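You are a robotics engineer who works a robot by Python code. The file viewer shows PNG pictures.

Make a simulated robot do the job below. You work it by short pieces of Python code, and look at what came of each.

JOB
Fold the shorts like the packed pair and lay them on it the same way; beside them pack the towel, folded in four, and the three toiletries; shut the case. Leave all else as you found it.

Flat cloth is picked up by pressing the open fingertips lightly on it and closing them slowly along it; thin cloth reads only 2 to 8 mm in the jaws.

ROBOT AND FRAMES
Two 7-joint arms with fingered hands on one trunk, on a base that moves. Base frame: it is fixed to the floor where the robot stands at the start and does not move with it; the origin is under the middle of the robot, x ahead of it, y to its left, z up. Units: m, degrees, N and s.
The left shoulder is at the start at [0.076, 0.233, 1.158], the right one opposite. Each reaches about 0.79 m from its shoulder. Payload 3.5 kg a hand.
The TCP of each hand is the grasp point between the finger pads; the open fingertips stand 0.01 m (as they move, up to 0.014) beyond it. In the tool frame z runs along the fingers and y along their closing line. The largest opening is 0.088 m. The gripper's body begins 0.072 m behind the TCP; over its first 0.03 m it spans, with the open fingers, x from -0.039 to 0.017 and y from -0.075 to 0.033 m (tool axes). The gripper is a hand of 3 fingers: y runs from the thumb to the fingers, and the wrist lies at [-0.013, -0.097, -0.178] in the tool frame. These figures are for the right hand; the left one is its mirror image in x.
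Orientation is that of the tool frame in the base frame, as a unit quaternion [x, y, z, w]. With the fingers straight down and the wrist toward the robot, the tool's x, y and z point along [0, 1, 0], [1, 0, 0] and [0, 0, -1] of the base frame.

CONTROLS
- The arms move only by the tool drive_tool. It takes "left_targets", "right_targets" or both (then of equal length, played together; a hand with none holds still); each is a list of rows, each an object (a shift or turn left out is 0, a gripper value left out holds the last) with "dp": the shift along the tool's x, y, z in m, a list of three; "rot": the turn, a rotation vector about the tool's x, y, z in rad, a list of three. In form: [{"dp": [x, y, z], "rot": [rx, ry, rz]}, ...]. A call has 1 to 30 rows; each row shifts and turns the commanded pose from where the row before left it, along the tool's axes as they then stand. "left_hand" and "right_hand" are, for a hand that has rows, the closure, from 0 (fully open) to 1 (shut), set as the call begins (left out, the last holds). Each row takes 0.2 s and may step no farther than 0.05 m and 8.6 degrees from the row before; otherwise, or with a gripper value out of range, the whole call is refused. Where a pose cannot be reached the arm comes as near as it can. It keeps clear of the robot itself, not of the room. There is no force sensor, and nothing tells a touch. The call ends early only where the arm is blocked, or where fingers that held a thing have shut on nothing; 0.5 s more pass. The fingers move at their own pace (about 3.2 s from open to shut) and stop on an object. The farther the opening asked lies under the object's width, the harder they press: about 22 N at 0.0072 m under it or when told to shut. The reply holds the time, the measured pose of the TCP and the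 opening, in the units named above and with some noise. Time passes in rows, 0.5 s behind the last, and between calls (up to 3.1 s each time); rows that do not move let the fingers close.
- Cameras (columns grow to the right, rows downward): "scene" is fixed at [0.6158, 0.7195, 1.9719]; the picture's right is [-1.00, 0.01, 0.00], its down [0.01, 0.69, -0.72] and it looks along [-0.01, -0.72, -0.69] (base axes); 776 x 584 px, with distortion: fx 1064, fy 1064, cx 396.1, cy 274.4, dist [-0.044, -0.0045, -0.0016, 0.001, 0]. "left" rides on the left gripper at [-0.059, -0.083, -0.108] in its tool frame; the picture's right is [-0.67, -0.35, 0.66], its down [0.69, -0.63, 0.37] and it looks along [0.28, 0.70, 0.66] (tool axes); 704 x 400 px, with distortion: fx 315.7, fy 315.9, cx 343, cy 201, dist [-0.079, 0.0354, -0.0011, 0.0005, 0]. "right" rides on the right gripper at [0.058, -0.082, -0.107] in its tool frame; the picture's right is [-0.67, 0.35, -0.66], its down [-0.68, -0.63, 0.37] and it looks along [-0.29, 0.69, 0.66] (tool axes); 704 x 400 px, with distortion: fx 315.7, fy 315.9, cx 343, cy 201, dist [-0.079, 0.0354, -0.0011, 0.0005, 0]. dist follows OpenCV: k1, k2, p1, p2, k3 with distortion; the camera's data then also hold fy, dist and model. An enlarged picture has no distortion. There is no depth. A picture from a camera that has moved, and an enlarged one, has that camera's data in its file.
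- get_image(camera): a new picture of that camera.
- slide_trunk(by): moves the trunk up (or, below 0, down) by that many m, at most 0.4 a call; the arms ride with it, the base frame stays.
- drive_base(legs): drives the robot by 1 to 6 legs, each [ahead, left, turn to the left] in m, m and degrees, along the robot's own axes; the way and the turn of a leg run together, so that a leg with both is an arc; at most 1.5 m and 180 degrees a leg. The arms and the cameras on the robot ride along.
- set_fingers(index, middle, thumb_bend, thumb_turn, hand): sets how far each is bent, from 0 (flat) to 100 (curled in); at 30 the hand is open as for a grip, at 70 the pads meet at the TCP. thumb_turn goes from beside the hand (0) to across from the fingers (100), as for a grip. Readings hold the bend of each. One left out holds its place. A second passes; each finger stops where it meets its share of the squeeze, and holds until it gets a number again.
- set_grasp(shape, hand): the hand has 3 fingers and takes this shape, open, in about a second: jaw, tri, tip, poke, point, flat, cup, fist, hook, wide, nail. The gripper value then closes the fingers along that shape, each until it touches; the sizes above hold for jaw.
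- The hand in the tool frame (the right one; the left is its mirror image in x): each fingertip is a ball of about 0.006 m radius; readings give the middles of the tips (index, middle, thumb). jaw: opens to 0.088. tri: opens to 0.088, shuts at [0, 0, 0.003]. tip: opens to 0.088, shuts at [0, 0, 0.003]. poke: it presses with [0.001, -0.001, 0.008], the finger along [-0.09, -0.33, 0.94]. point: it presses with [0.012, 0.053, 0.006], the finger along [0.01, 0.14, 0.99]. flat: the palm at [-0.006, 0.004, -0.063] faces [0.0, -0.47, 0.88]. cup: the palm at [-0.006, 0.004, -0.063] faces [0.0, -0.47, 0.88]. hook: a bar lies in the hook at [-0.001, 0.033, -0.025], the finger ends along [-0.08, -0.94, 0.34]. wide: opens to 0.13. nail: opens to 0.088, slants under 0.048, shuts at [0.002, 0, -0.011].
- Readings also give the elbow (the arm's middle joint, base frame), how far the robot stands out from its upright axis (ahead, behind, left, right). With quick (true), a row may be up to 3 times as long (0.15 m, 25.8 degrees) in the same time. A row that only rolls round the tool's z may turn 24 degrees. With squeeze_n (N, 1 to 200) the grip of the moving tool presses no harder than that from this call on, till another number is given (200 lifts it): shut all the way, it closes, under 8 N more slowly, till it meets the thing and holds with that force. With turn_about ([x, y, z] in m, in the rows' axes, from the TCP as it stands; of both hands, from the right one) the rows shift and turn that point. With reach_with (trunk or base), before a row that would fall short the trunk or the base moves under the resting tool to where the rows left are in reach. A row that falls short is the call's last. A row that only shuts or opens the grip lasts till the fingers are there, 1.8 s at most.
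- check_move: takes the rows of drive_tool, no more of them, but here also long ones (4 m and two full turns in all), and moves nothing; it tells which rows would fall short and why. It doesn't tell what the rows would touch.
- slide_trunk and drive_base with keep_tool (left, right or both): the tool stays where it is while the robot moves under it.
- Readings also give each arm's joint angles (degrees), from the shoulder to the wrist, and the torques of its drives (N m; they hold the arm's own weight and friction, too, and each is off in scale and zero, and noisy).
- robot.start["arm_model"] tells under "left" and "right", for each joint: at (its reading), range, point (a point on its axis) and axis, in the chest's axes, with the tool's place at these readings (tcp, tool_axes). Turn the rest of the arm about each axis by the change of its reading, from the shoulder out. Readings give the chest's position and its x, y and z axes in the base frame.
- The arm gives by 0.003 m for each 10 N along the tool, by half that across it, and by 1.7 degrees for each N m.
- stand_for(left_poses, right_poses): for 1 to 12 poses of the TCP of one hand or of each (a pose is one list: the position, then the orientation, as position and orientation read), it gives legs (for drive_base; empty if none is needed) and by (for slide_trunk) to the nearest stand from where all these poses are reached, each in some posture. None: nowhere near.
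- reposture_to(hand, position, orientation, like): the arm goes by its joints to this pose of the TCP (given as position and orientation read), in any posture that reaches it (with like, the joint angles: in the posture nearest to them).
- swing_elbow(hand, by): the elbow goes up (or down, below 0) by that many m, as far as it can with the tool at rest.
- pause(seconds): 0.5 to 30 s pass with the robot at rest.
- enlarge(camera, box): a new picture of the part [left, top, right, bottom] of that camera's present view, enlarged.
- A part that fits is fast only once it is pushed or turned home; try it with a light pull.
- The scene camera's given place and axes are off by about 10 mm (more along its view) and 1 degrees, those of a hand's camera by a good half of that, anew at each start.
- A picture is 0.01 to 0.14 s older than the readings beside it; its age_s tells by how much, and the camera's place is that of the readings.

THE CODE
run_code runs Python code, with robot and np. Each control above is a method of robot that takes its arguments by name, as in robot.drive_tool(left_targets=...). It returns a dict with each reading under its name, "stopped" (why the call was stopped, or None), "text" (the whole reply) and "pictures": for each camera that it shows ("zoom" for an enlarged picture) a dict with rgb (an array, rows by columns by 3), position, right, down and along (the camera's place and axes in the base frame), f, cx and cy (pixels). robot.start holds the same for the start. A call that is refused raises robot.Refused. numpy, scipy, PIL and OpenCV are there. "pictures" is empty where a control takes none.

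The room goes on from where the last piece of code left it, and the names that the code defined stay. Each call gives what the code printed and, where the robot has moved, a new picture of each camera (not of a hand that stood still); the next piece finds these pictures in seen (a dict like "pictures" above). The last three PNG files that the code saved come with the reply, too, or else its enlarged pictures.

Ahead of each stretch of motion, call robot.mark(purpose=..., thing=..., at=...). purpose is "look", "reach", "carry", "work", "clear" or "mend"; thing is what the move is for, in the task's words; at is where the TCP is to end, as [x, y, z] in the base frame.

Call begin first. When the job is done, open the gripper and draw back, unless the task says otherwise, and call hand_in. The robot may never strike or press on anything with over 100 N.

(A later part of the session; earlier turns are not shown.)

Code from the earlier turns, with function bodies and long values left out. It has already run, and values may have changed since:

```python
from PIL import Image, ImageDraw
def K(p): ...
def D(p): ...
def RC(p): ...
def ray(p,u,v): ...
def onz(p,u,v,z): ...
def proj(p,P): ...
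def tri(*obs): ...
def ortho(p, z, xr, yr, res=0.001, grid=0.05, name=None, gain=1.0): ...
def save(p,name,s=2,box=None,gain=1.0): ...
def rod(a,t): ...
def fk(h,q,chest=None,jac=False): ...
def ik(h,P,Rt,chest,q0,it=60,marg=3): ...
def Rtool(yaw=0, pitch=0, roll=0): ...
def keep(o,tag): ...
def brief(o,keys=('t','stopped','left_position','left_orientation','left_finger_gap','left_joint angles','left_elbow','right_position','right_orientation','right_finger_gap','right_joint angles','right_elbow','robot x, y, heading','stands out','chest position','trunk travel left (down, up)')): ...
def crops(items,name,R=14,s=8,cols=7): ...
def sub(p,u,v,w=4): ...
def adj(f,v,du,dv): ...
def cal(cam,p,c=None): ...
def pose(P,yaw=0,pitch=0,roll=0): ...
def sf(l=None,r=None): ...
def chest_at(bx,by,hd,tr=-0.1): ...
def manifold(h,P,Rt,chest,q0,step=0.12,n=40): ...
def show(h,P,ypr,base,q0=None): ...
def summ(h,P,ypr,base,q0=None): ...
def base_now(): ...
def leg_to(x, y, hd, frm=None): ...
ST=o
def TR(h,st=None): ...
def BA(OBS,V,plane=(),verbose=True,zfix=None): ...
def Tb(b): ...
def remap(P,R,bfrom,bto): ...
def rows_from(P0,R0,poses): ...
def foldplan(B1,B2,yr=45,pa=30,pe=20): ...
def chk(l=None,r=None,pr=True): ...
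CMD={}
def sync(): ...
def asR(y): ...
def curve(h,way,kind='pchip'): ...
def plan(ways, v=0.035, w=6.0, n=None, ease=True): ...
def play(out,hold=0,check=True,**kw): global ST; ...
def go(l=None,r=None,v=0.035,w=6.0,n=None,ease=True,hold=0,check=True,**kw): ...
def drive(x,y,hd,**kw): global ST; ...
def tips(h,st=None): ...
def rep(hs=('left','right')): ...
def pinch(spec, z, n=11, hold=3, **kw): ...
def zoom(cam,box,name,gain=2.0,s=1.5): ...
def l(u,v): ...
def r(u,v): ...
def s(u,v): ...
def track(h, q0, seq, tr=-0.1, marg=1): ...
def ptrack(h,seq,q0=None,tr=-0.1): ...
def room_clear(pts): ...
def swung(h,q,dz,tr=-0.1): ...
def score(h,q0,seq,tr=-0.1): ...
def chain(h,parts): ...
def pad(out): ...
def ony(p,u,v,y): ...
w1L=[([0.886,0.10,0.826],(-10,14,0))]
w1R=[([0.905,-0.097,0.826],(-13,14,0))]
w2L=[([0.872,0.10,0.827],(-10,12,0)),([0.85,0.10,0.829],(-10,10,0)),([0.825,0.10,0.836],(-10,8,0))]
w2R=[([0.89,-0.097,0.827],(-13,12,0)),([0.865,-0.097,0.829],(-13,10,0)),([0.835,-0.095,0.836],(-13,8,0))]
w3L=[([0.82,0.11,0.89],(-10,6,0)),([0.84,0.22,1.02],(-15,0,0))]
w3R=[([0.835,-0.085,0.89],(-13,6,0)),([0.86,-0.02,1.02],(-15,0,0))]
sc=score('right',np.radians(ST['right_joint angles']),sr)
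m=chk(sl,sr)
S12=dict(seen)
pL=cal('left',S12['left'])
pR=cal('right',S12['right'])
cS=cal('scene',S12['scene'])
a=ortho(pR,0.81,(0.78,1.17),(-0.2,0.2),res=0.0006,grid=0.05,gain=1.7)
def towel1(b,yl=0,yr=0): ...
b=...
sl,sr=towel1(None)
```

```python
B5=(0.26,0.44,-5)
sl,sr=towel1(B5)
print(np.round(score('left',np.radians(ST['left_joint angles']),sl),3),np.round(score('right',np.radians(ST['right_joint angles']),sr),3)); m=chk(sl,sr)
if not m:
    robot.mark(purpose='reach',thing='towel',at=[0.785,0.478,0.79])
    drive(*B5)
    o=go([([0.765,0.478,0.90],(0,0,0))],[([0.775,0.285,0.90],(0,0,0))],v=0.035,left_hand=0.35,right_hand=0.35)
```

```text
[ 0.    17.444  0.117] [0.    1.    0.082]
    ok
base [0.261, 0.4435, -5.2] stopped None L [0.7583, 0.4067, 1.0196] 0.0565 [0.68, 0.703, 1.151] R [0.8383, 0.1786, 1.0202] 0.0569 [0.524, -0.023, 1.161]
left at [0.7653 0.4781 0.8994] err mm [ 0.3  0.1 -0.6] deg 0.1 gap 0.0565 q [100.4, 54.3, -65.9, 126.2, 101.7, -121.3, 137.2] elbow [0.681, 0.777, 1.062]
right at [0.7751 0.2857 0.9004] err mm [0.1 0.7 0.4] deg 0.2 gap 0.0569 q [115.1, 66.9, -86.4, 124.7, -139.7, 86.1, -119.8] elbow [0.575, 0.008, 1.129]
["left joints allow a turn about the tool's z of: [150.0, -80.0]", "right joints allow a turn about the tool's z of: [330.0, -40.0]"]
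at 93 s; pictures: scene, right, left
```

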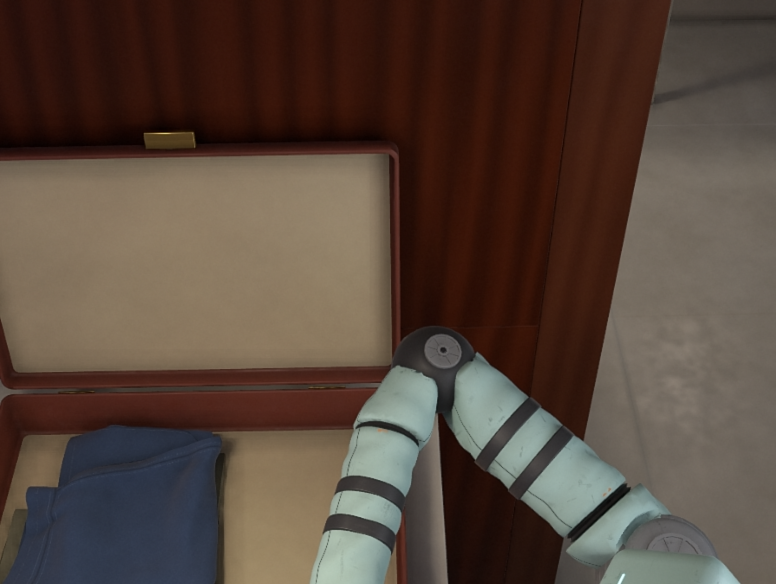

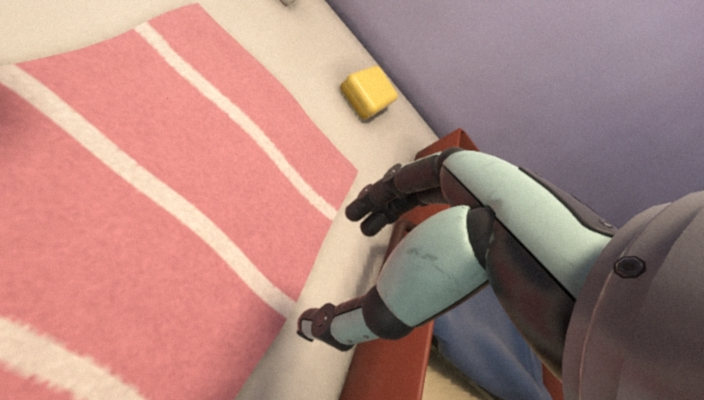

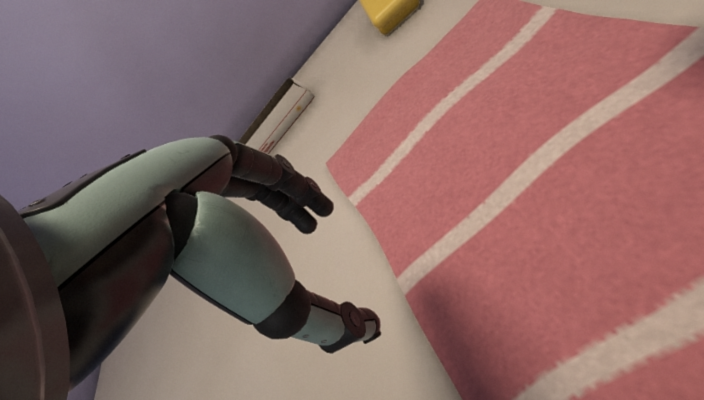

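```python
S13=dict(seen); pL=cal('left',S13['left']); pR=cal('right',S13['right'])
print(onz(pL,327,163,0.782),onz(pL,404,292,0.782),onz(pR,357,172,0.782),onz(pR,292,320,0.782),onz(pR,198,4,0.782))
robot.mark(purpose='reach',thing='towel',at=[0.783,0.477,0.789])
o=go([([0.781,0.477,0.83],None),([0.783,0.477,0.7893],None)],[([0.785,0.28,0.83],None),([0.787,0.28,0.7883],None)],v=0.022); rep()
if o is not None and not o['stopped']:
    robot.mark(purpose='work',thing='towel',at=[0.783,0.477,0.79])
    o=pinch({'left':0,'right':0},{'left':0.7900,'right':0.7892},n=11,hold=3); rep()
    print(ST['left_fingertips'],ST['right_fingertips'])
```

```text
[0.9828 0.504  0.782 ] [0.7902 0.4997 0.782 ] [0.9857 0.2524 0.782 ] [0.7876 0.2391 0.782 ] [0.9839 0.5025 0.782 ]
left at [0.7834 0.4768 0.7915] err mm [ 0.4 -0.2  2.2] deg 0.3 gap 0.0563 q [84.0, 48.7, -69.4, 120.9, 78.0, -113.5, 130.5] elbow [0.675, 0.777, 0.976]
right at [0.7863 0.2806 0.7912] err mm [-0.7  0.6  2.9] deg 0.3 gap 0.0569 q [101.7, 61.0, -92.4, 120.9, -155.7, 78.8, -110.4] elbow [0.595, 0.013, 1.067]
["left joints allow a turn about the tool's z of: [180.0, -30.0]", "right joints allow a turn about the tool's z of: [330.0, -50.0]"]
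   left dz mm 2.2 tips z [0.7887 0.7888 0.7896] tq [8.74, 2.84, 3.79, 0.52, 0.32, 0.25, -0.2] [44.0, 44.0, 45.0, 99.0]
   right dz mm 2.9 tips z [0.7889 0.7883 0.7892] tq [9.07, 2.68, 3.02, 0.05, 0.69, 0.17, -0.11] [44.0, 43.0, 45.0, 99.0]
left at [0.7835 0.476  0.7924] err mm [ 0.5 -1.   2.4] deg 0.3 gap 0.0 q [84.1, 48.7, -69.3, 120.9, 78.2, -113.5, 130.5] elbow [0.676, 0.776, 0.976]
right at [0.7866 0.2808 0.7923] err mm [-0.4  0.8  3.1] deg 0.2 gap 0.0 q [101.9, 61.0, -92.3, 120.7, -155.1, 78.8, -110.7] elbow [0.595, 0.013, 1.068]
["left joints allow a turn about the tool's z of: [180.0, -30.0]", "right joints allow a turn about the tool's z of: [330.0, -50.0]"]
   left dz mm 2.4 tips z [0.7891 0.7883 0.7887] tq [8.69, 3.73, 3.14, 1.06, 0.42, 0.07, -0.21] [71.0, 71.0, 65.0, 100.0]
   right dz mm 3.1 tips z [0.7892 0.7892 0.7889] tq [9.66, 2.7, 3.28, -0.64, 0.07, 0.13, -0.07] [70.0, 71.0, 67.0, 100.0]
[[-0.0056, 0.0015, 0.0033], [0.0103, 0.0024, 0.0041], [0.0018, -0.0141, 0.0036]] [[0.0054, 0.0019, 0.0031], [-0.0106, 0.0023, 0.0031], [0.0005, -0.012, 0.0034]]
at 101 s; pictures: scene, right, left
```

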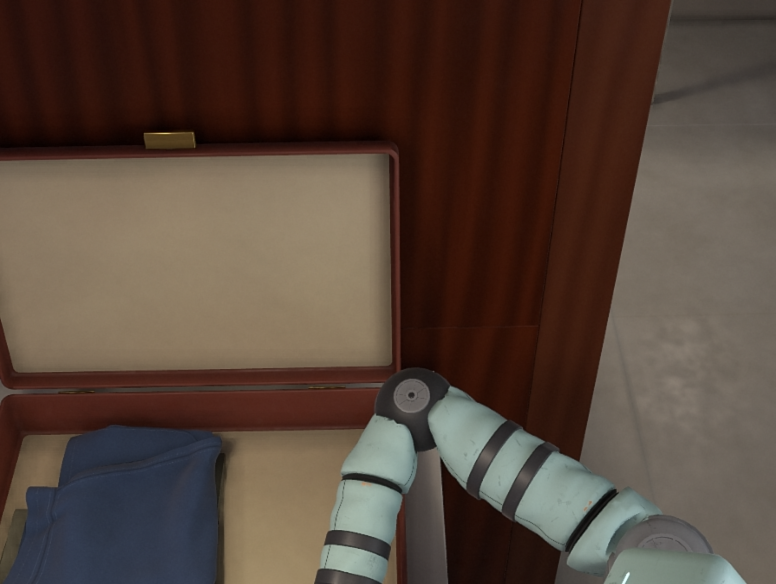

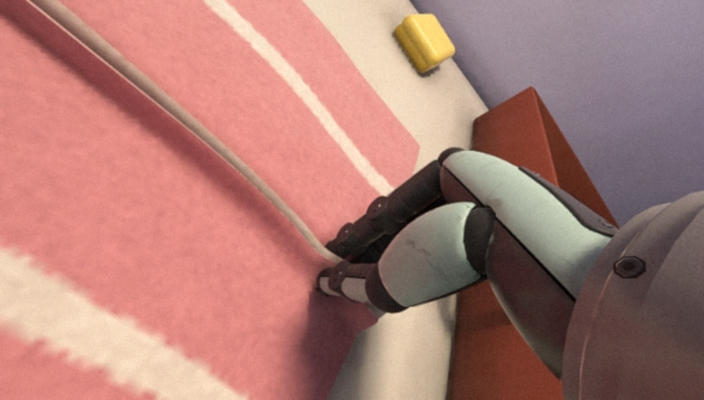

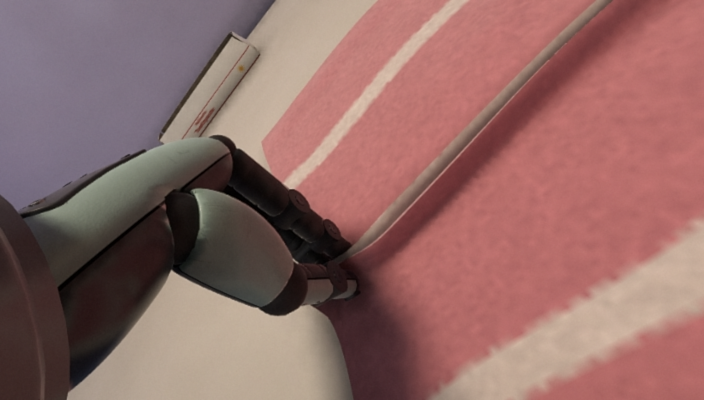

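```python
robot.mark(purpose='work',thing='towel',at=[0.85,0.477,1.01])
o=go([([0.783,0.477,0.83],None),([0.79,0.477,0.93],(0,4,0)),([0.84,0.477,1.01],(0,10,0))],[([0.787,0.28,0.83],None),([0.793,0.28,0.93],(0,4,0)),([0.842,0.28,1.01],(0,10,0))],v=0.022)
print(ST['left_fingertips'],ST['right_fingertips'])
```

```text
left at [0.8407 0.4765 1.0101] err mm [ 0.7 -0.5  0.1] deg 0.5 gap 0.0 q [106.8, 53.6, -57.0, 111.6, 100.7, -123.3, 122.7] elbow [0.681, 0.766, 1.095]
right at [0.8417 0.2805 1.0104] err mm [-0.3  0.5  0.4] deg 0.2 gap 0.0 q [123.7, 66.7, -82.6, 111.5, -135.6, 85.2, -130.9] elbow [0.567, 0.019, 1.165]
["left joints allow a turn about the tool's z of: [130.0, -80.0]", "right joints allow a turn about the tool's z of: [320.0, -30.0]"]
[[-0.0046, 0.0019, 0.0029], [0.0103, 0.0024, 0.0041], [0.0001, -0.0132, 0.0028]] [[0.0063, 0.0033, 0.0048], [-0.0099, 0.0014, 0.0033], [0.0005, -0.012, 0.0034]]
at 104 s; pictures: scene, right, left
```

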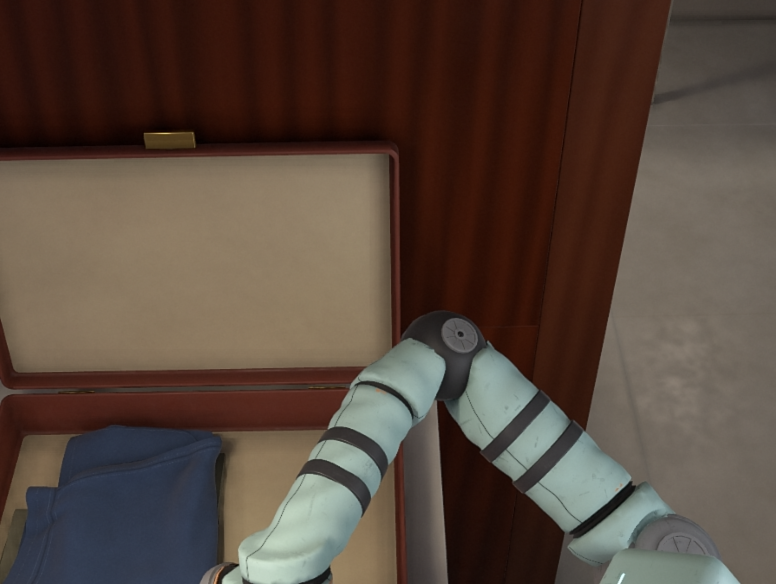

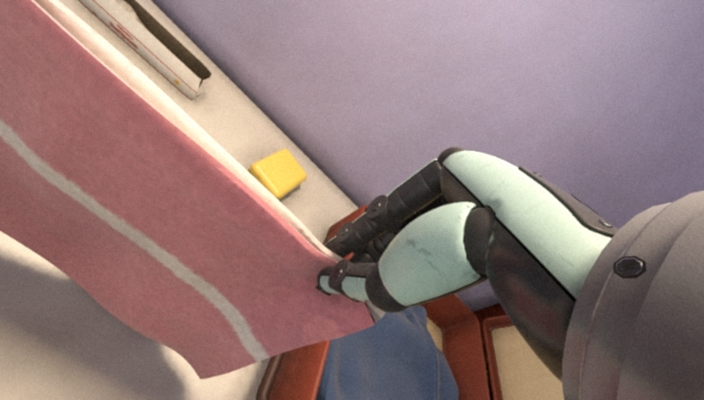

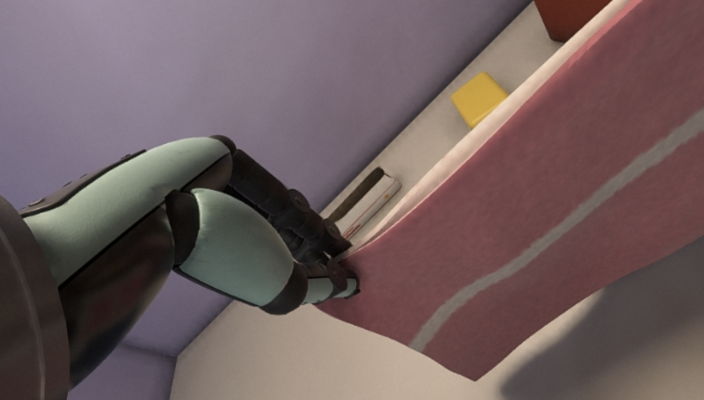

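```python
S14=dict(seen); pL=cal('left',S14['left']); pR=cal('right',S14['right'])
cl=ony(pL,476,380,0.503); cr=ony(pR,202,377,0.254); print(cl,cr)
prof=[(0.95,1.01,14),(0.985,0.995,16),(0.965,0.965,16),(0.885,0.93,15),(0.82,0.87,13),(0.782,0.80,10)]
wL=[([x,0.477,z],(0,p,0)) for x,z,p in prof]; wR=[([x+0.002,0.28,z],(0,p,0)) for x,z,p in prof]
m=chk([(p,y,None) for p,y in wL],[(p,y,None) for p,y in wR])
if not m and abs(cl[0]-0.83)<0.04 and 0.80<cl[2]<0.84:
    robot.mark(purpose='work',thing='towel',at=[0.782,0.477,0.80])
    o=go(wL,wR,v=0.024)
```

```text
[0.8278 0.503  0.8275] [0.8269 0.254  0.8264]
    ['right: row 6 (row 6: joint 5 at its end (1 is at the shoulder); short by 0.014 m and 0.0 degrees']
at 106 s; pictures: scene
```

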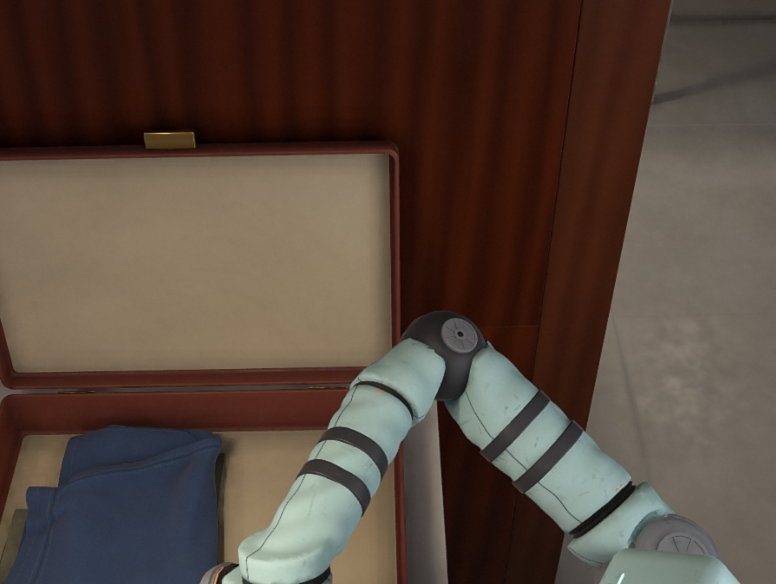

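```python
prof=[(0.96,1.01,12),(1.0,0.995,13),(0.985,0.963,12),(0.905,0.935,8),(0.83,0.875,4),(0.775,0.802,0)]
wL=[([x,0.477,z],(0,p,0)) for x,z,p in prof]; wR=[([x+0.002,0.28,z],(0,p,0)) for x,z,p in prof]
m=chk([(p,y,None) for p,y in wL],[(p,y,None) for p,y in wR])
if not m:
    robot.mark(purpose='work',thing='towel',at=[0.775,0.477,0.802])
    o=go(wL,wR,v=0.024)
```

```text
ok
left at [0.7746 0.4759 0.8026] err mm [-0.4 -1.1  0.6] deg 0.4 gap 0.0 q [83.2, 48.4, -66.2, 123.4, 81.6, -118.8, 133.1] elbow [0.675, 0.776, 0.971]
right at [0.7765 0.2806 0.8029] err mm [-0.5  0.6  0.9] deg 0.4 gap 0.0 q [104.0, 62.4, -92.6, 124.0, -155.0, 80.8, -110.0] elbow [0.592, 0.01, 1.077]
["left joints allow a turn about the tool's z of: [170.0, -20.0]", "right joints allow a turn about the tool's z of: [330.0, -50.0]"]
at 111 s; pictures: scene, right, left
```

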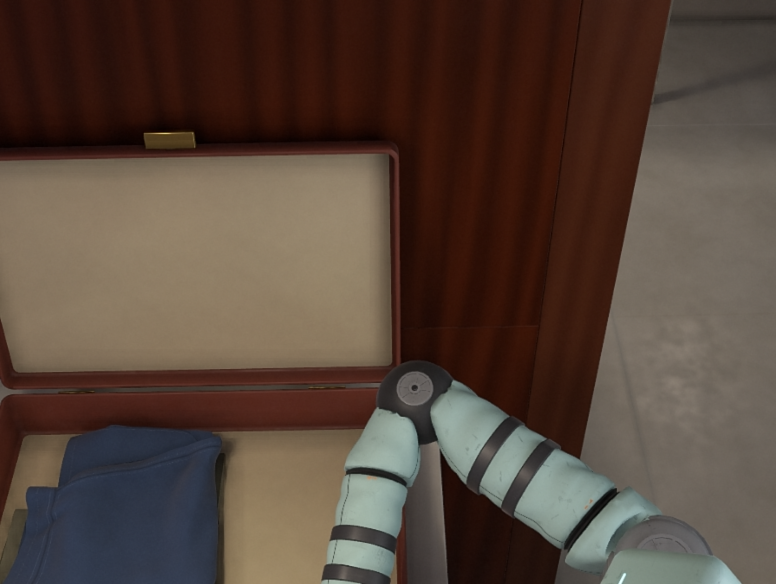

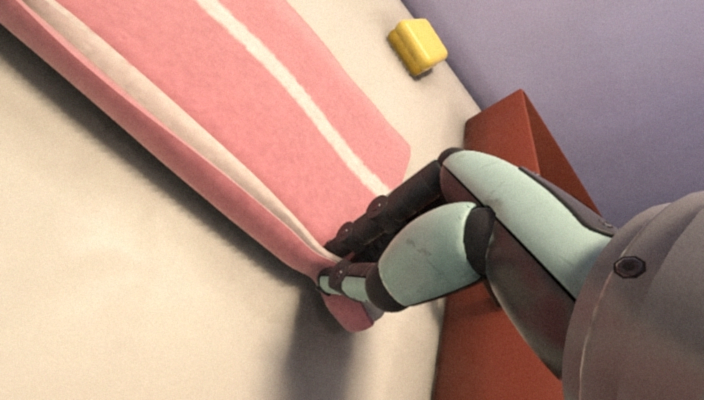

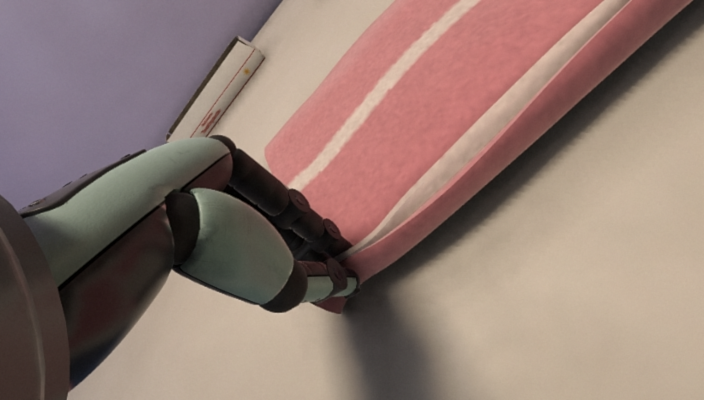

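```python
S15=dict(seen); pL=cal('left',S15['left']); pR=cal('right',S15['right'])
print('far corners',onz(pL,265,150,0.786),onz(pR,410,147,0.786))
qL0=np.radians(ST['left_joint angles']); qR0=np.radians(ST['right_joint angles'])
def towel2(B6,B7,toe=8,rl=5):
    sl=[([0.75,0.48,0.92],(0,0,0),B5),([0.938,0.40,0.92],(-90-toe,0,-rl),B6),([0.938,0.378,0.79],(-90-toe,0,-rl),B6),([0.938,0.378,1.0],(-90-toe,0,-rl),B6),([0.68,0.128,1.0],(-toe,0,-rl),B7),([0.65,0.128,0.90],(-toe,0,-rl),B7),([0.75,0.128,0.81],(-toe,0,-rl),B7)]
    sr=[([0.75,0.28,0.92],(0,0,0),B5),([0.788,0.40,0.92],(-90+toe,0,rl),B6),([0.788,0.378,0.79],(-90+toe,0,rl),B6),([0.788,0.378,1.0],(-90+toe,0,rl),B6),([0.68,-0.022,1.0],(toe,0,rl),B7),([0.65,-0.022,0.90],(toe,0,rl),B7),([0.75,-0.022,0.81],(toe,0,rl),B7)]
    return sl,sr
print(Rtool(-90,0,10)[:,2],Rtool(0,0,10)[:,2])
for B6 in [(0.36,0.65,-45),(0.36,0.72,-45),(0.38,0.68,-60),(0.38,0.76,-60),(0.38,0.6,-35),(0.38,0.78,-75)]:
    sl,sr=towel2(B6,(0.14,0.25,-10))
    print(B6,np.round(score('left',qL0,sl[:4]),3),np.round(score('right',qR0,sr[:4]),3)); chk(sl[:4],sr[:4])
for B7 in [(0.14,0.25,-10),(0.14,0.2,0),(0.1,0.15,0),(0.16,0.3,-10),(0.12,0.25,0)]:
    sl,sr=towel2((0.38,0.72,-60),B7)
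    print(B7,np.round(score('left',qL0,sl),3),np.round(score('right',qR0,sr),3)); chk(sl,sr)
```

```text
far corners [0.9377 0.5083 0.786 ] [0.9416 0.2552 0.786 ]
[ 0.1736  0.     -0.9848] [ 0.      0.1736 -0.9848]
(0.36, 0.65, -45) [ 0.    16.413  0.051] [ 0.    15.403  0.131]
    ok
(0.36, 0.72, -45) [ 0.    16.413  0.061] [ 0.    14.879  0.131]
    ok
(0.38, 0.68, -60) [ 0.    16.413  0.084] [ 0.    15.403  0.131]
    ["right: row 2, 3, 4 (row 2: the arm would meet the robot's body; short by 0.046 m and 4.0 degrees; no clear posture reaches the last pose from here; it does with the base -0.071 m ahead and 0.071 to the left; it does with the tool turned by [14.0, 5.0, 1.0] degrees about the base axes"]
(0.38, 0.76, -60) [ 0.    16.413  0.067] [ 0.    15.403  0.131]
    ["right: row 4 (row 4: the arm would meet the robot's body; short by 0.01 m and 0.0 degrees"]
(0.38, 0.6, -35) [ 0.    16.413  0.04 ] [ 0.    15.403  0.131]
    ok
(0.38, 0.78, -75) [ 0.    16.413  0.131] [0.002 1.    0.131]
    ["right: row 2, 3, 4 (row 2: the arm would meet the robot's body; short by 0.099 m and 3.0 degrees; no clear posture reaches the last pose from here; it does with the base 0.0 m ahead and 0.1 to the left; it does with the tool turned by [29.0, -6.0, 0.0] degrees about the base axes"]
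(0.14, 0.25, -10) [ 0.    16.413  0.071] [ 0.    12.233 -0.034]
    ["right: row 2, 4 (row 2: the arm would meet the robot's body; short by 0.022 m and 2.0 degrees"]
(0.14, 0.2, 0) [ 0.    16.413  0.071] [ 0.    14.356 -0.065]
    ["right: row 2, 4 (row 2: the arm would meet the robot's body; short by 0.022 m and 2.0 degrees"]
(0.1, 0.15, 0) [ 0.    16.413  0.071] [ 0.    15.403 -0.079]
    ["right: row 2, 4 (row 2: the arm would meet the robot's body; short by 0.022 m and 2.0 degrees"]
(0.16, 0.3, -10) [ 0.    16.413  0.071] [ 0.     5.558 -0.002]
    ["right: row 2, 4 (row 2: the arm would meet the robot's body; short by 0.022 m and 2.0 degrees"]
(0.12, 0.25, 0) [ 0.    16.413  0.071] [ 0.    11.845 -0.025]
    ["right: row 2, 4 (row 2: the arm would meet the robot's body; short by 0.022 m and 2.0 degrees"]
at 111 s; pictures: scene
```

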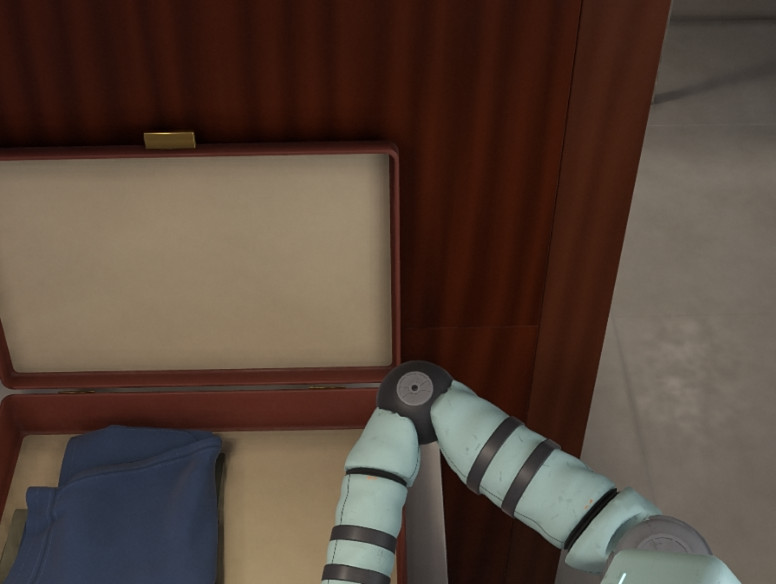

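```python
B6=(0.35,0.68,-43)
robot.mark(purpose='clear',thing='towel',at=[0.75,0.478,0.92])
w2L=[([0.76,0.477,0.801],(0,0,0)),([0.735,0.477,0.804],(0,0,0))]; w2R=[([0.762,0.28,0.801],(0,0,0)),([0.737,0.28,0.804],(0,0,0))]
w3L=[([0.735,0.477,0.85],(-3,0,0)),([0.79,0.52,0.96],(-25,0,-2))]; w3R=[([0.737,0.28,0.85],(-3,0,0)),([0.76,0.33,0.96],(-20,0,2))]
pa=plan({'left':w2L,'right':w2R},n=6,ease=False); c0=dict(CMD)
for h in pa: CMD[h]=pa[h][-1]
pb=plan({'left':w3L,'right':w3R},v=0.035); CMD.update(c0)
o=play({h:[c0[h]]+pa[h]+pb[h] for h in pa},left_hand=0.35,right_hand=0.35)
```

```text
left at [0.7903 0.5205 0.9598] err mm [ 0.3  0.5 -0.2] deg 0.1 gap 0.0576 q [85.3, 62.7, -38.5, 121.9, 105.1, -108.6, 88.6] elbow [0.65, 0.837, 1.028]
right at [0.7595 0.3307 0.9598] err mm [-0.5  0.7 -0.2] deg 0.2 gap 0.0569 q [126.7, 55.9, -84.9, 119.8, -137.6, 108.1, -107.5] elbow [0.597, 0.068, 1.175]
["left joints allow a turn about the tool's z of: [100.0, -110.0]", "right joints allow a turn about the tool's z of: [310.0, -60.0]"]
at 115 s; pictures: scene, right, left
```

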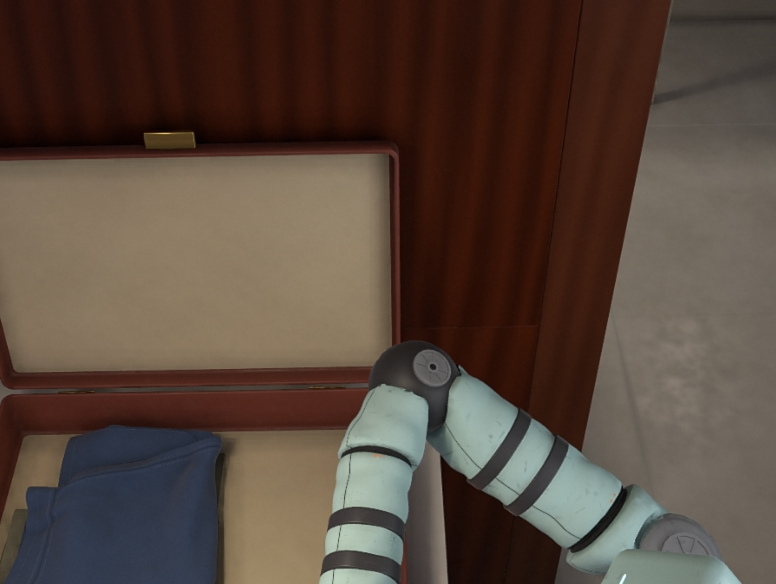

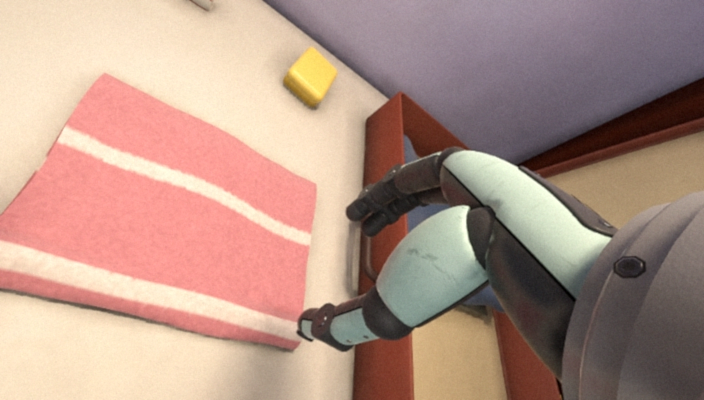

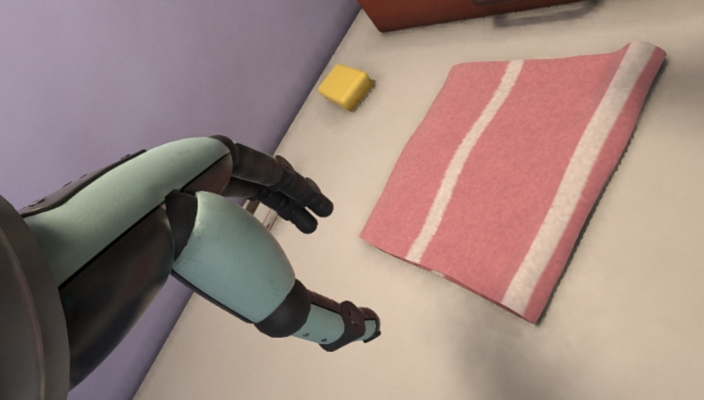

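```python
S16=dict(seen); pL=cal('left',S16['left']); pR=cal('right',S16['right'])
print('far left',tri((pL,359,236),(pR,104,73)),'far right',tri((pL,453,65),(pR,317,184)),'near right',tri((pL,666,53),(pR,296,351)),'near left',onz(pL,536,323,0.786))
zl16=zoom('left',[330,20,690,340],'z1.png',1.4,2)
a=ortho(pR,0.785,(0.70,1.0),(0.2,0.55),res=0.0006,grid=0.05,gain=1.0)
b=ortho(cal('left',zl16),0.785,(0.70,1.0),(0.2,0.55),res=0.0006,grid=0.05,gain=1.3)
Image.fromarray(np.hstack([a,b])).save('o.png')
zsl=robot.enlarge(camera='left',box=[300,50,400,125])['pictures']['zoom']; zsr=robot.enlarge(camera='right',box=[260,35,360,120])['pictures']['zoom']
Image.fromarray(np.hstack([zsl['rgb'],zsr['rgb']])).save('z2.png')
```

```text
far left (array([0.9393, 0.5053, 0.787 ]), [0.0011, 0.0011]) far right (array([0.9552, 0.2471, 0.7748]), [0.0002, 0.0002]) near right (array([0.7458, 0.2397, 0.776 ]), [0.0018, 0.0018]) near left [0.741  0.4951 0.786 ]
at 115 s; pictures: z1.png, o.png, z2.png
```

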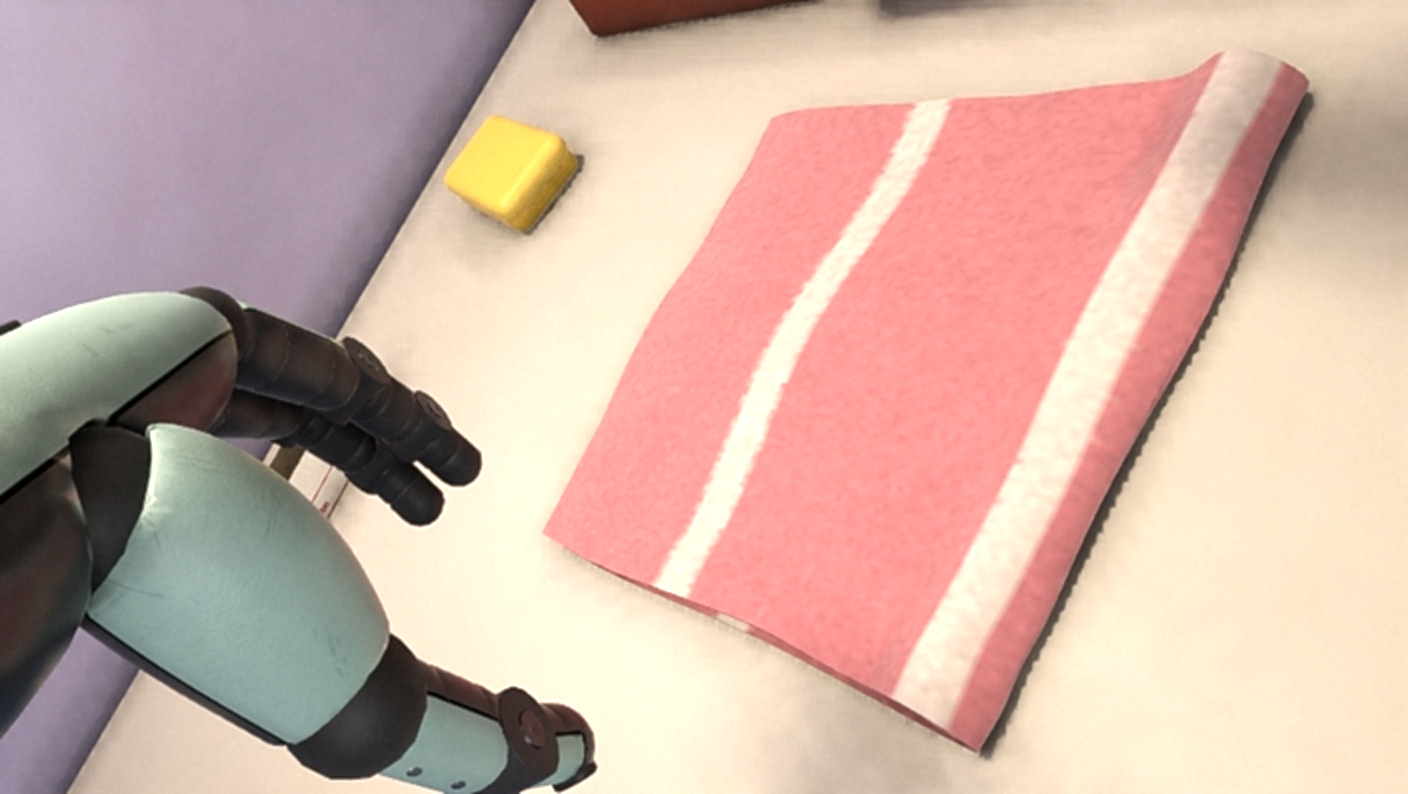

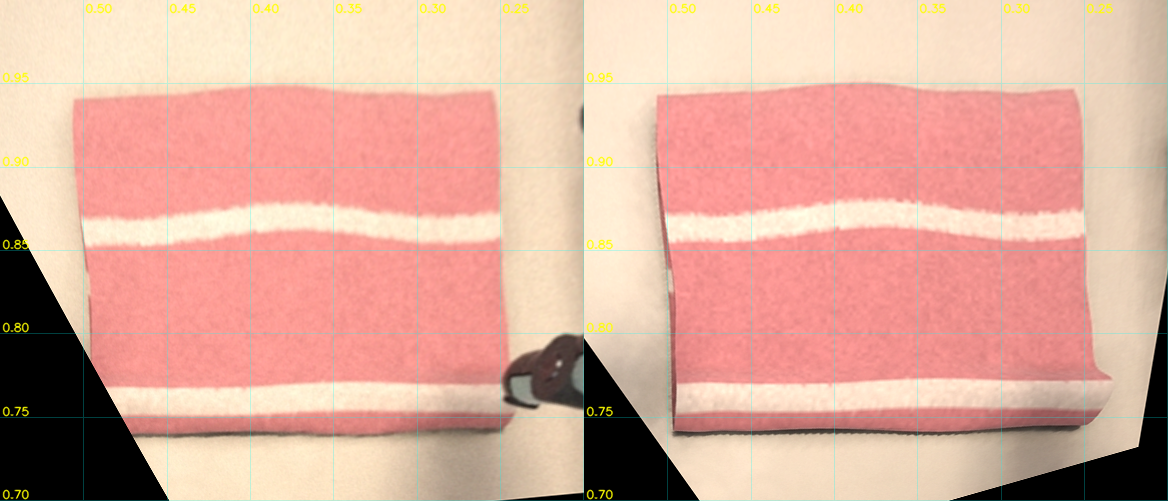

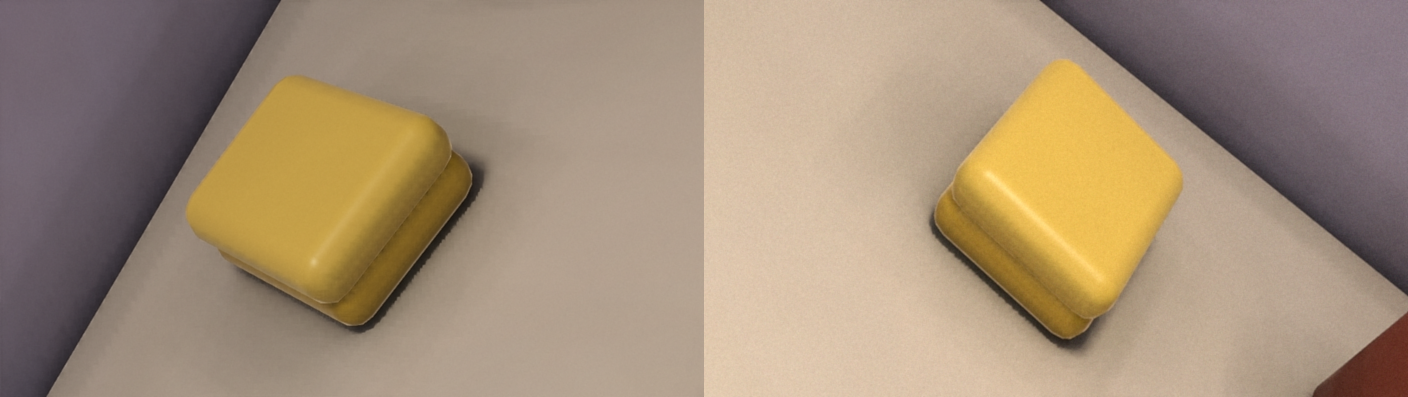

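```python
B6=(0.34,0.68,-42); B7=(0.14,0.33,-5); toe=8; rl=5
def towel2(B6,B7):
    sl=[([0.915,0.39,0.90],(-90-toe,0,-rl),B6),([0.915,0.379,0.79],(-90-toe,0,-rl),B6),([0.915,0.379,1.02],(-90-toe,0,-rl),B6),([0.68,0.125,1.02],(-toe,0,-rl),B7),([0.65,0.125,0.90],(-toe,0,-rl),B7),([0.75,0.125,0.81],(-toe,0,-rl),B7)]
    sr=[([0.768,0.383,0.90],(-90+toe,0,rl),B6),([0.768,0.372,0.79],(-90+toe,0,rl),B6),([0.768,0.372,1.02],(-90+toe,0,rl),B6),([0.68,-0.022,1.02],(toe,0,rl),B7),([0.65,-0.022,0.90],(toe,0,rl),B7),([0.75,-0.022,0.81],(toe,0,rl),B7)]
    return sl,sr
sl,sr=towel2(B6,B7)
print(np.round(score('left',np.radians(ST['left_joint angles']),sl),3),np.round(score('right',np.radians(ST['right_joint angles']),sr),3)); m=chk(sl,sr)
if not m:
    robot.mark(purpose='reach',thing='towel',at=[0.915,0.379,0.79])
    drive(*B6)
    o=go([sl[0][:2]],[sr[0][:2]],v=0.035)
```

```text
[ 0.    30.698  0.053] [0.004 1.    0.048]
    ['right: row 4 (row 4: joint 7 at its end (1 is at the shoulder); short by 0.004 m and 1.0 degrees']
at 115 s; pictures: scene
```

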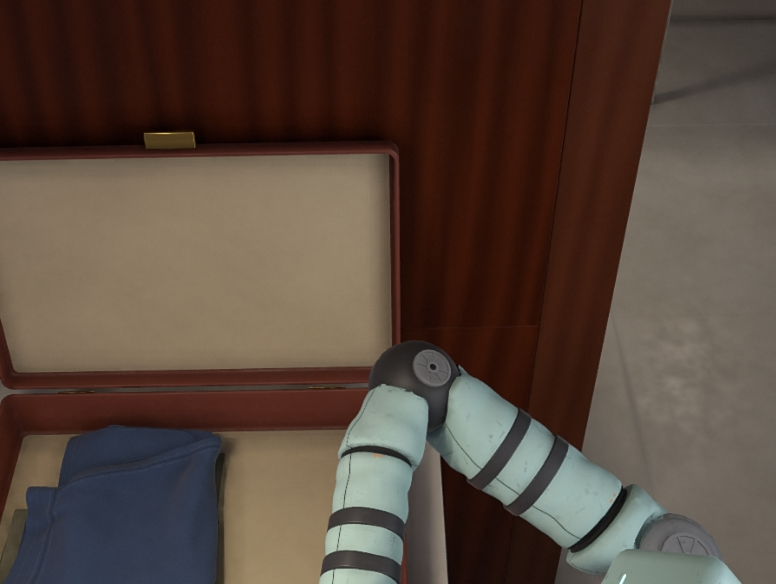

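```python
robot.mark(purpose='reach',thing='towel',at=[0.915,0.379,0.79])
drive(*B6)
o=go([sl[0][:2]],[sr[0][:2]],v=0.035)
```

```text
base [0.3402, 0.6846, -41.9] stopped None L [0.8095, 0.4263, 0.96] 0.0576 [0.888, 0.765, 1.028] R [0.6708, 0.2929, 0.9596] 0.0569 [0.384, 0.181, 1.174]
left at [0.9159 0.3912 0.8995] err mm [ 0.9  1.2 -0.5] deg 0.2 gap 0.0576 q [74.7, 50.3, -26.5, 84.5, 114.1, -99.9, 16.2] elbow [0.876, 0.734, 0.958]
right at [0.7691 0.384  0.8994] err mm [ 1.1  1.  -0.6] deg 0.3 gap 0.0569 q [126.9, 22.3, -89.6, 91.0, -141.6, 121.1, -86.6] elbow [0.521, 0.285, 1.141]
["left joints allow a turn about the tool's z of: [60.0, -150.0]", "right joints allow a turn about the tool's z of: [70.0, -100.0]"]
at 120 s; pictures: scene, right, left
```

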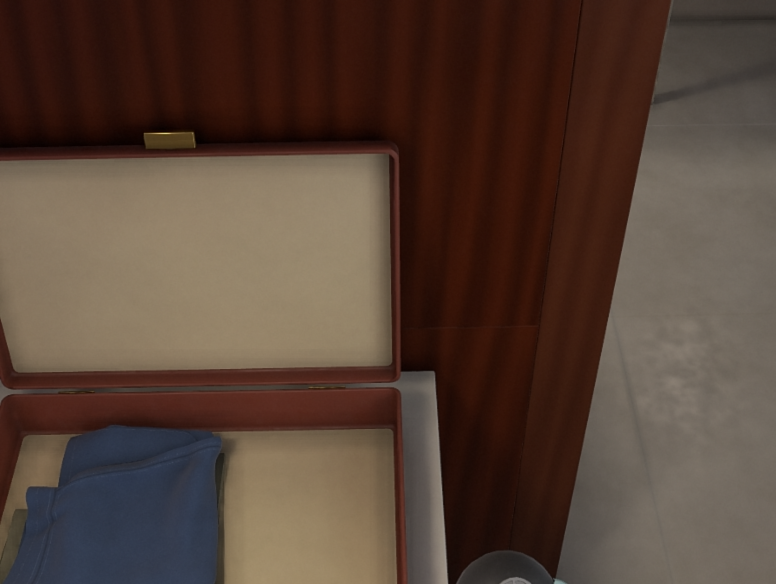

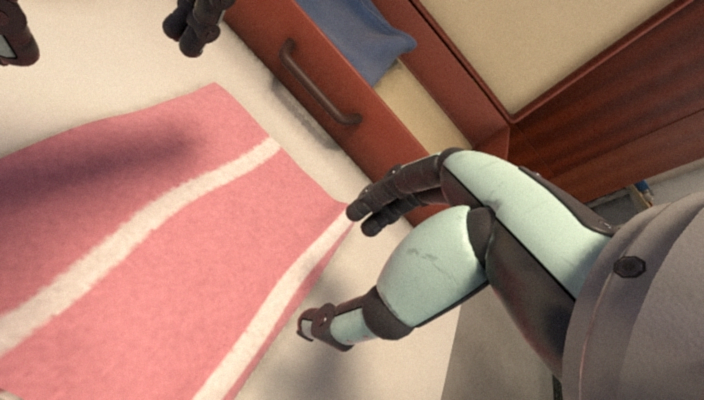

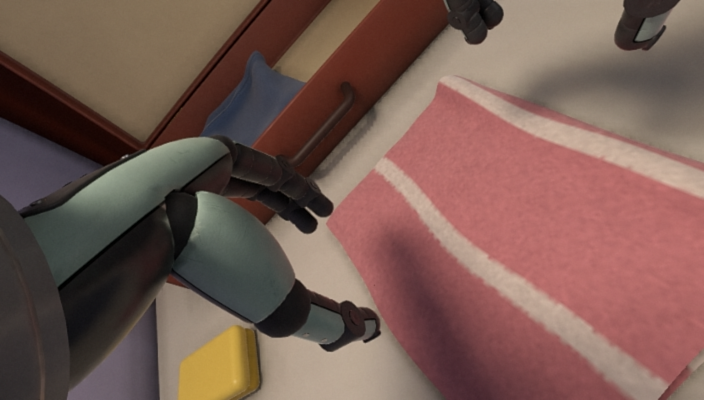

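```python
S17=dict(seen); pL=cal('left',S17['left']); pR=cal('right',S17['right'])
print('far right',tri((pL,326,222),(pR,215,83)),'stripe right',tri((pL,380,162),(pR,275,143)),'stripe left',onz(pL,668,384,0.785))
robot.mark(purpose='reach',thing='towel',at=[0.913,0.379,0.79])
o=go([([0.913,0.38,0.83],None),([0.913,0.379,0.7895],None)],[([0.767,0.374,0.83],None),([0.767,0.373,0.789],None)],v=0.022,left_hand=0.2,right_hand=0.2); rep()
if o is not None and not o['stopped']:
    robot.mark(purpose='work',thing='towel',at=[0.913,0.379,0.79])
    o=pinch({'left':0,'right':0},{'left':0.7905,'right':0.790},n=14,hold=3); rep()
    print(ST['left_fingertips'],ST['right_fingertips'])
```

```text
far right (array([0.9425, 0.2513, 0.7849]), [0.0013, 0.0013]) stripe right (array([0.8591, 0.2493, 0.7872]), [0.0008, 0.0008]) stripe left [0.8483 0.4949 0.785 ]
left at [0.9128 0.3799 0.7945] err mm [-0.2  0.9  5. ] deg 0.6 gap 0.0704 q [64.1, 42.5, -25.3, 81.5, 100.9, -90.4, 5.3] elbow [0.852, 0.732, 0.895]
right at [0.7667 0.374  0.7938] err mm [-0.3  1.   4.8] deg 0.5 gap 0.0693 q [118.3, 17.9, -98.8, 90.0, -143.2, 109.0, -73.8] elbow [0.535, 0.284, 1.087]
["left joints allow a turn about the tool's z of: [60.0, -80.0]", "right joints allow a turn about the tool's z of: [260.0, -100.0]"]
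   left dz mm 5.0 tips z [0.7933 0.7916 0.7918] tq [8.38, 3.67, 1.42, 1.52, -0.05, -0.6, -0.12] [38.0, 38.0, 38.0, 99.0]
   right dz mm 4.8 tips z [0.7917 0.7906 0.7913] tq [8.86, 2.02, 2.73, -0.23, 1.01, 0.25, -0.19] [38.0, 38.0, 39.0, 98.0]
left at [0.9118 0.3794 0.7944] err mm [-1.2  0.4  3.9] deg 0.4 gap 0.0052 q [64.3, 42.5, -25.3, 81.4, 101.4, -90.6, 5.4] elbow [0.852, 0.732, 0.895]
right at [0.7681 0.374  0.7937] err mm [1.1 1.  3.7] deg 0.3 gap 0.0076 q [118.3, 17.9, -98.6, 89.7, -142.9, 108.8, -74.1] elbow [0.535, 0.284, 1.086]
["left joints allow a turn about the tool's z of: [60.0, -80.0]", "right joints allow a turn about the tool's z of: [260.0, -100.0]"]
   left dz mm 3.9 tips z [0.7927 0.7913 0.7925] tq [9.29, 7.36, 3.17, 0.89, -1.19, -0.52, -0.4] [70.0, 70.0, 64.0, 100.0]
   right dz mm 3.7 tips z [0.7901 0.7911 0.7911] tq [9.19, 2.63, 2.65, -0.29, 0.99, 0.59, -0.25] [71.0, 71.0, 60.0, 100.0]
[[-0.0058, 0.0058, 0.0023], [0.0084, 0.0065, 0.0024], [-0.0009, -0.0128, 0.0019]] [[0.0055, 0.0001, 0.0041], [-0.0088, 0.0038, 0.0018], [0.0007, -0.0177, 0.0026]]
at 125 s; pictures: scene, right, left
```

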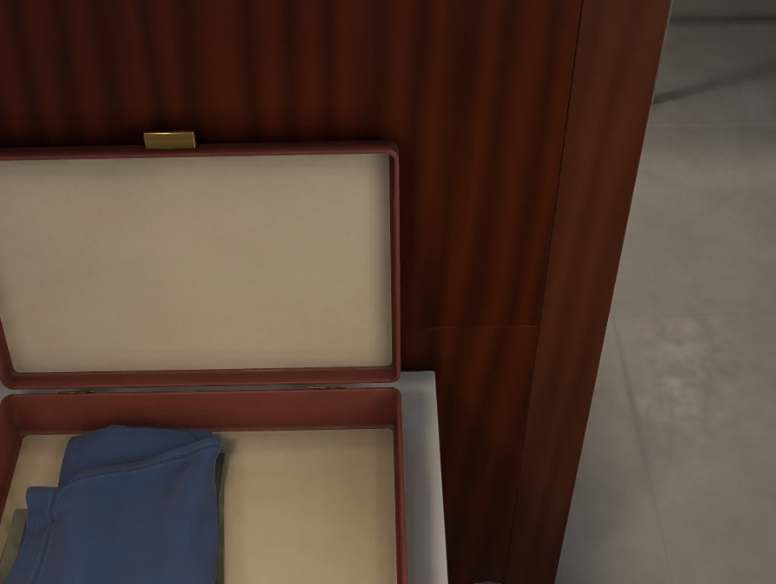

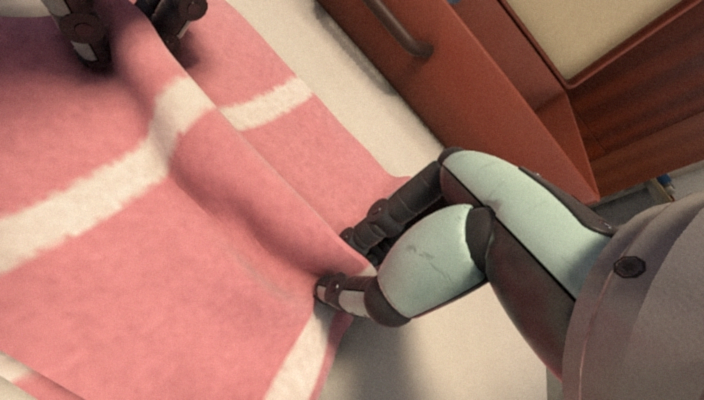

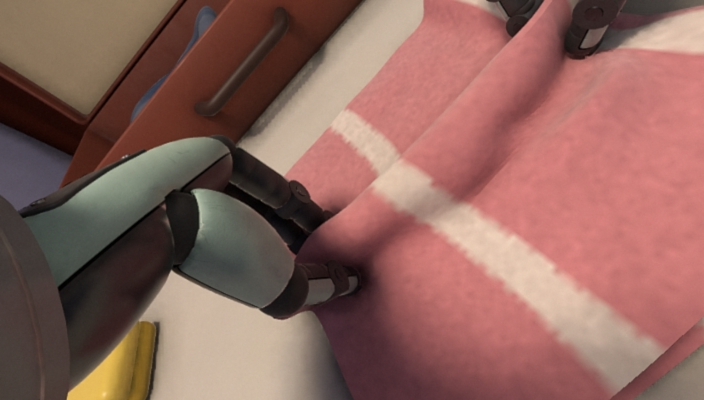

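```python
robot.mark(purpose='carry',thing='towel',at=[0.913,0.379,1.01])
o=go([([0.913,0.379,0.82],None),([0.913,0.379,0.88],None)],[([0.767,0.373,0.82],None),([0.767,0.373,0.88],None)],v=0.015)
print(ST['left_fingertips'],ST['right_fingertips'])
```

```text
left at [0.9127 0.3797 0.879 ] err mm [-0.3  0.7 -1. ] deg 0.3 gap 0.0 q [73.2, 47.5, -26.3, 83.4, 110.7, -98.1, 14.5] elbow [0.871, 0.726, 0.945]
right at [0.7684 0.3738 0.8797] err mm [ 1.4  0.8 -0.3] deg 0.3 gap 0.0 q [128.4, 22.6, -95.4, 91.8, -135.6, 112.8, -80.6] elbow [0.519, 0.286, 1.147]
["left joints allow a turn about the tool's z of: [70.0, -150.0]", "right joints allow a turn about the tool's z of: [270.0, -100.0]"]
[[-0.0056, 0.0028, 0.004], [0.012, 0.0041, 0.0027], [-0.0002, -0.0138, 0.0029]] [[0.0055, 0.0001, 0.0041], [-0.0108, 0.0004, 0.0028], [0.001, -0.0152, 0.0027]]
at 127 s; pictures: scene, right, left
```

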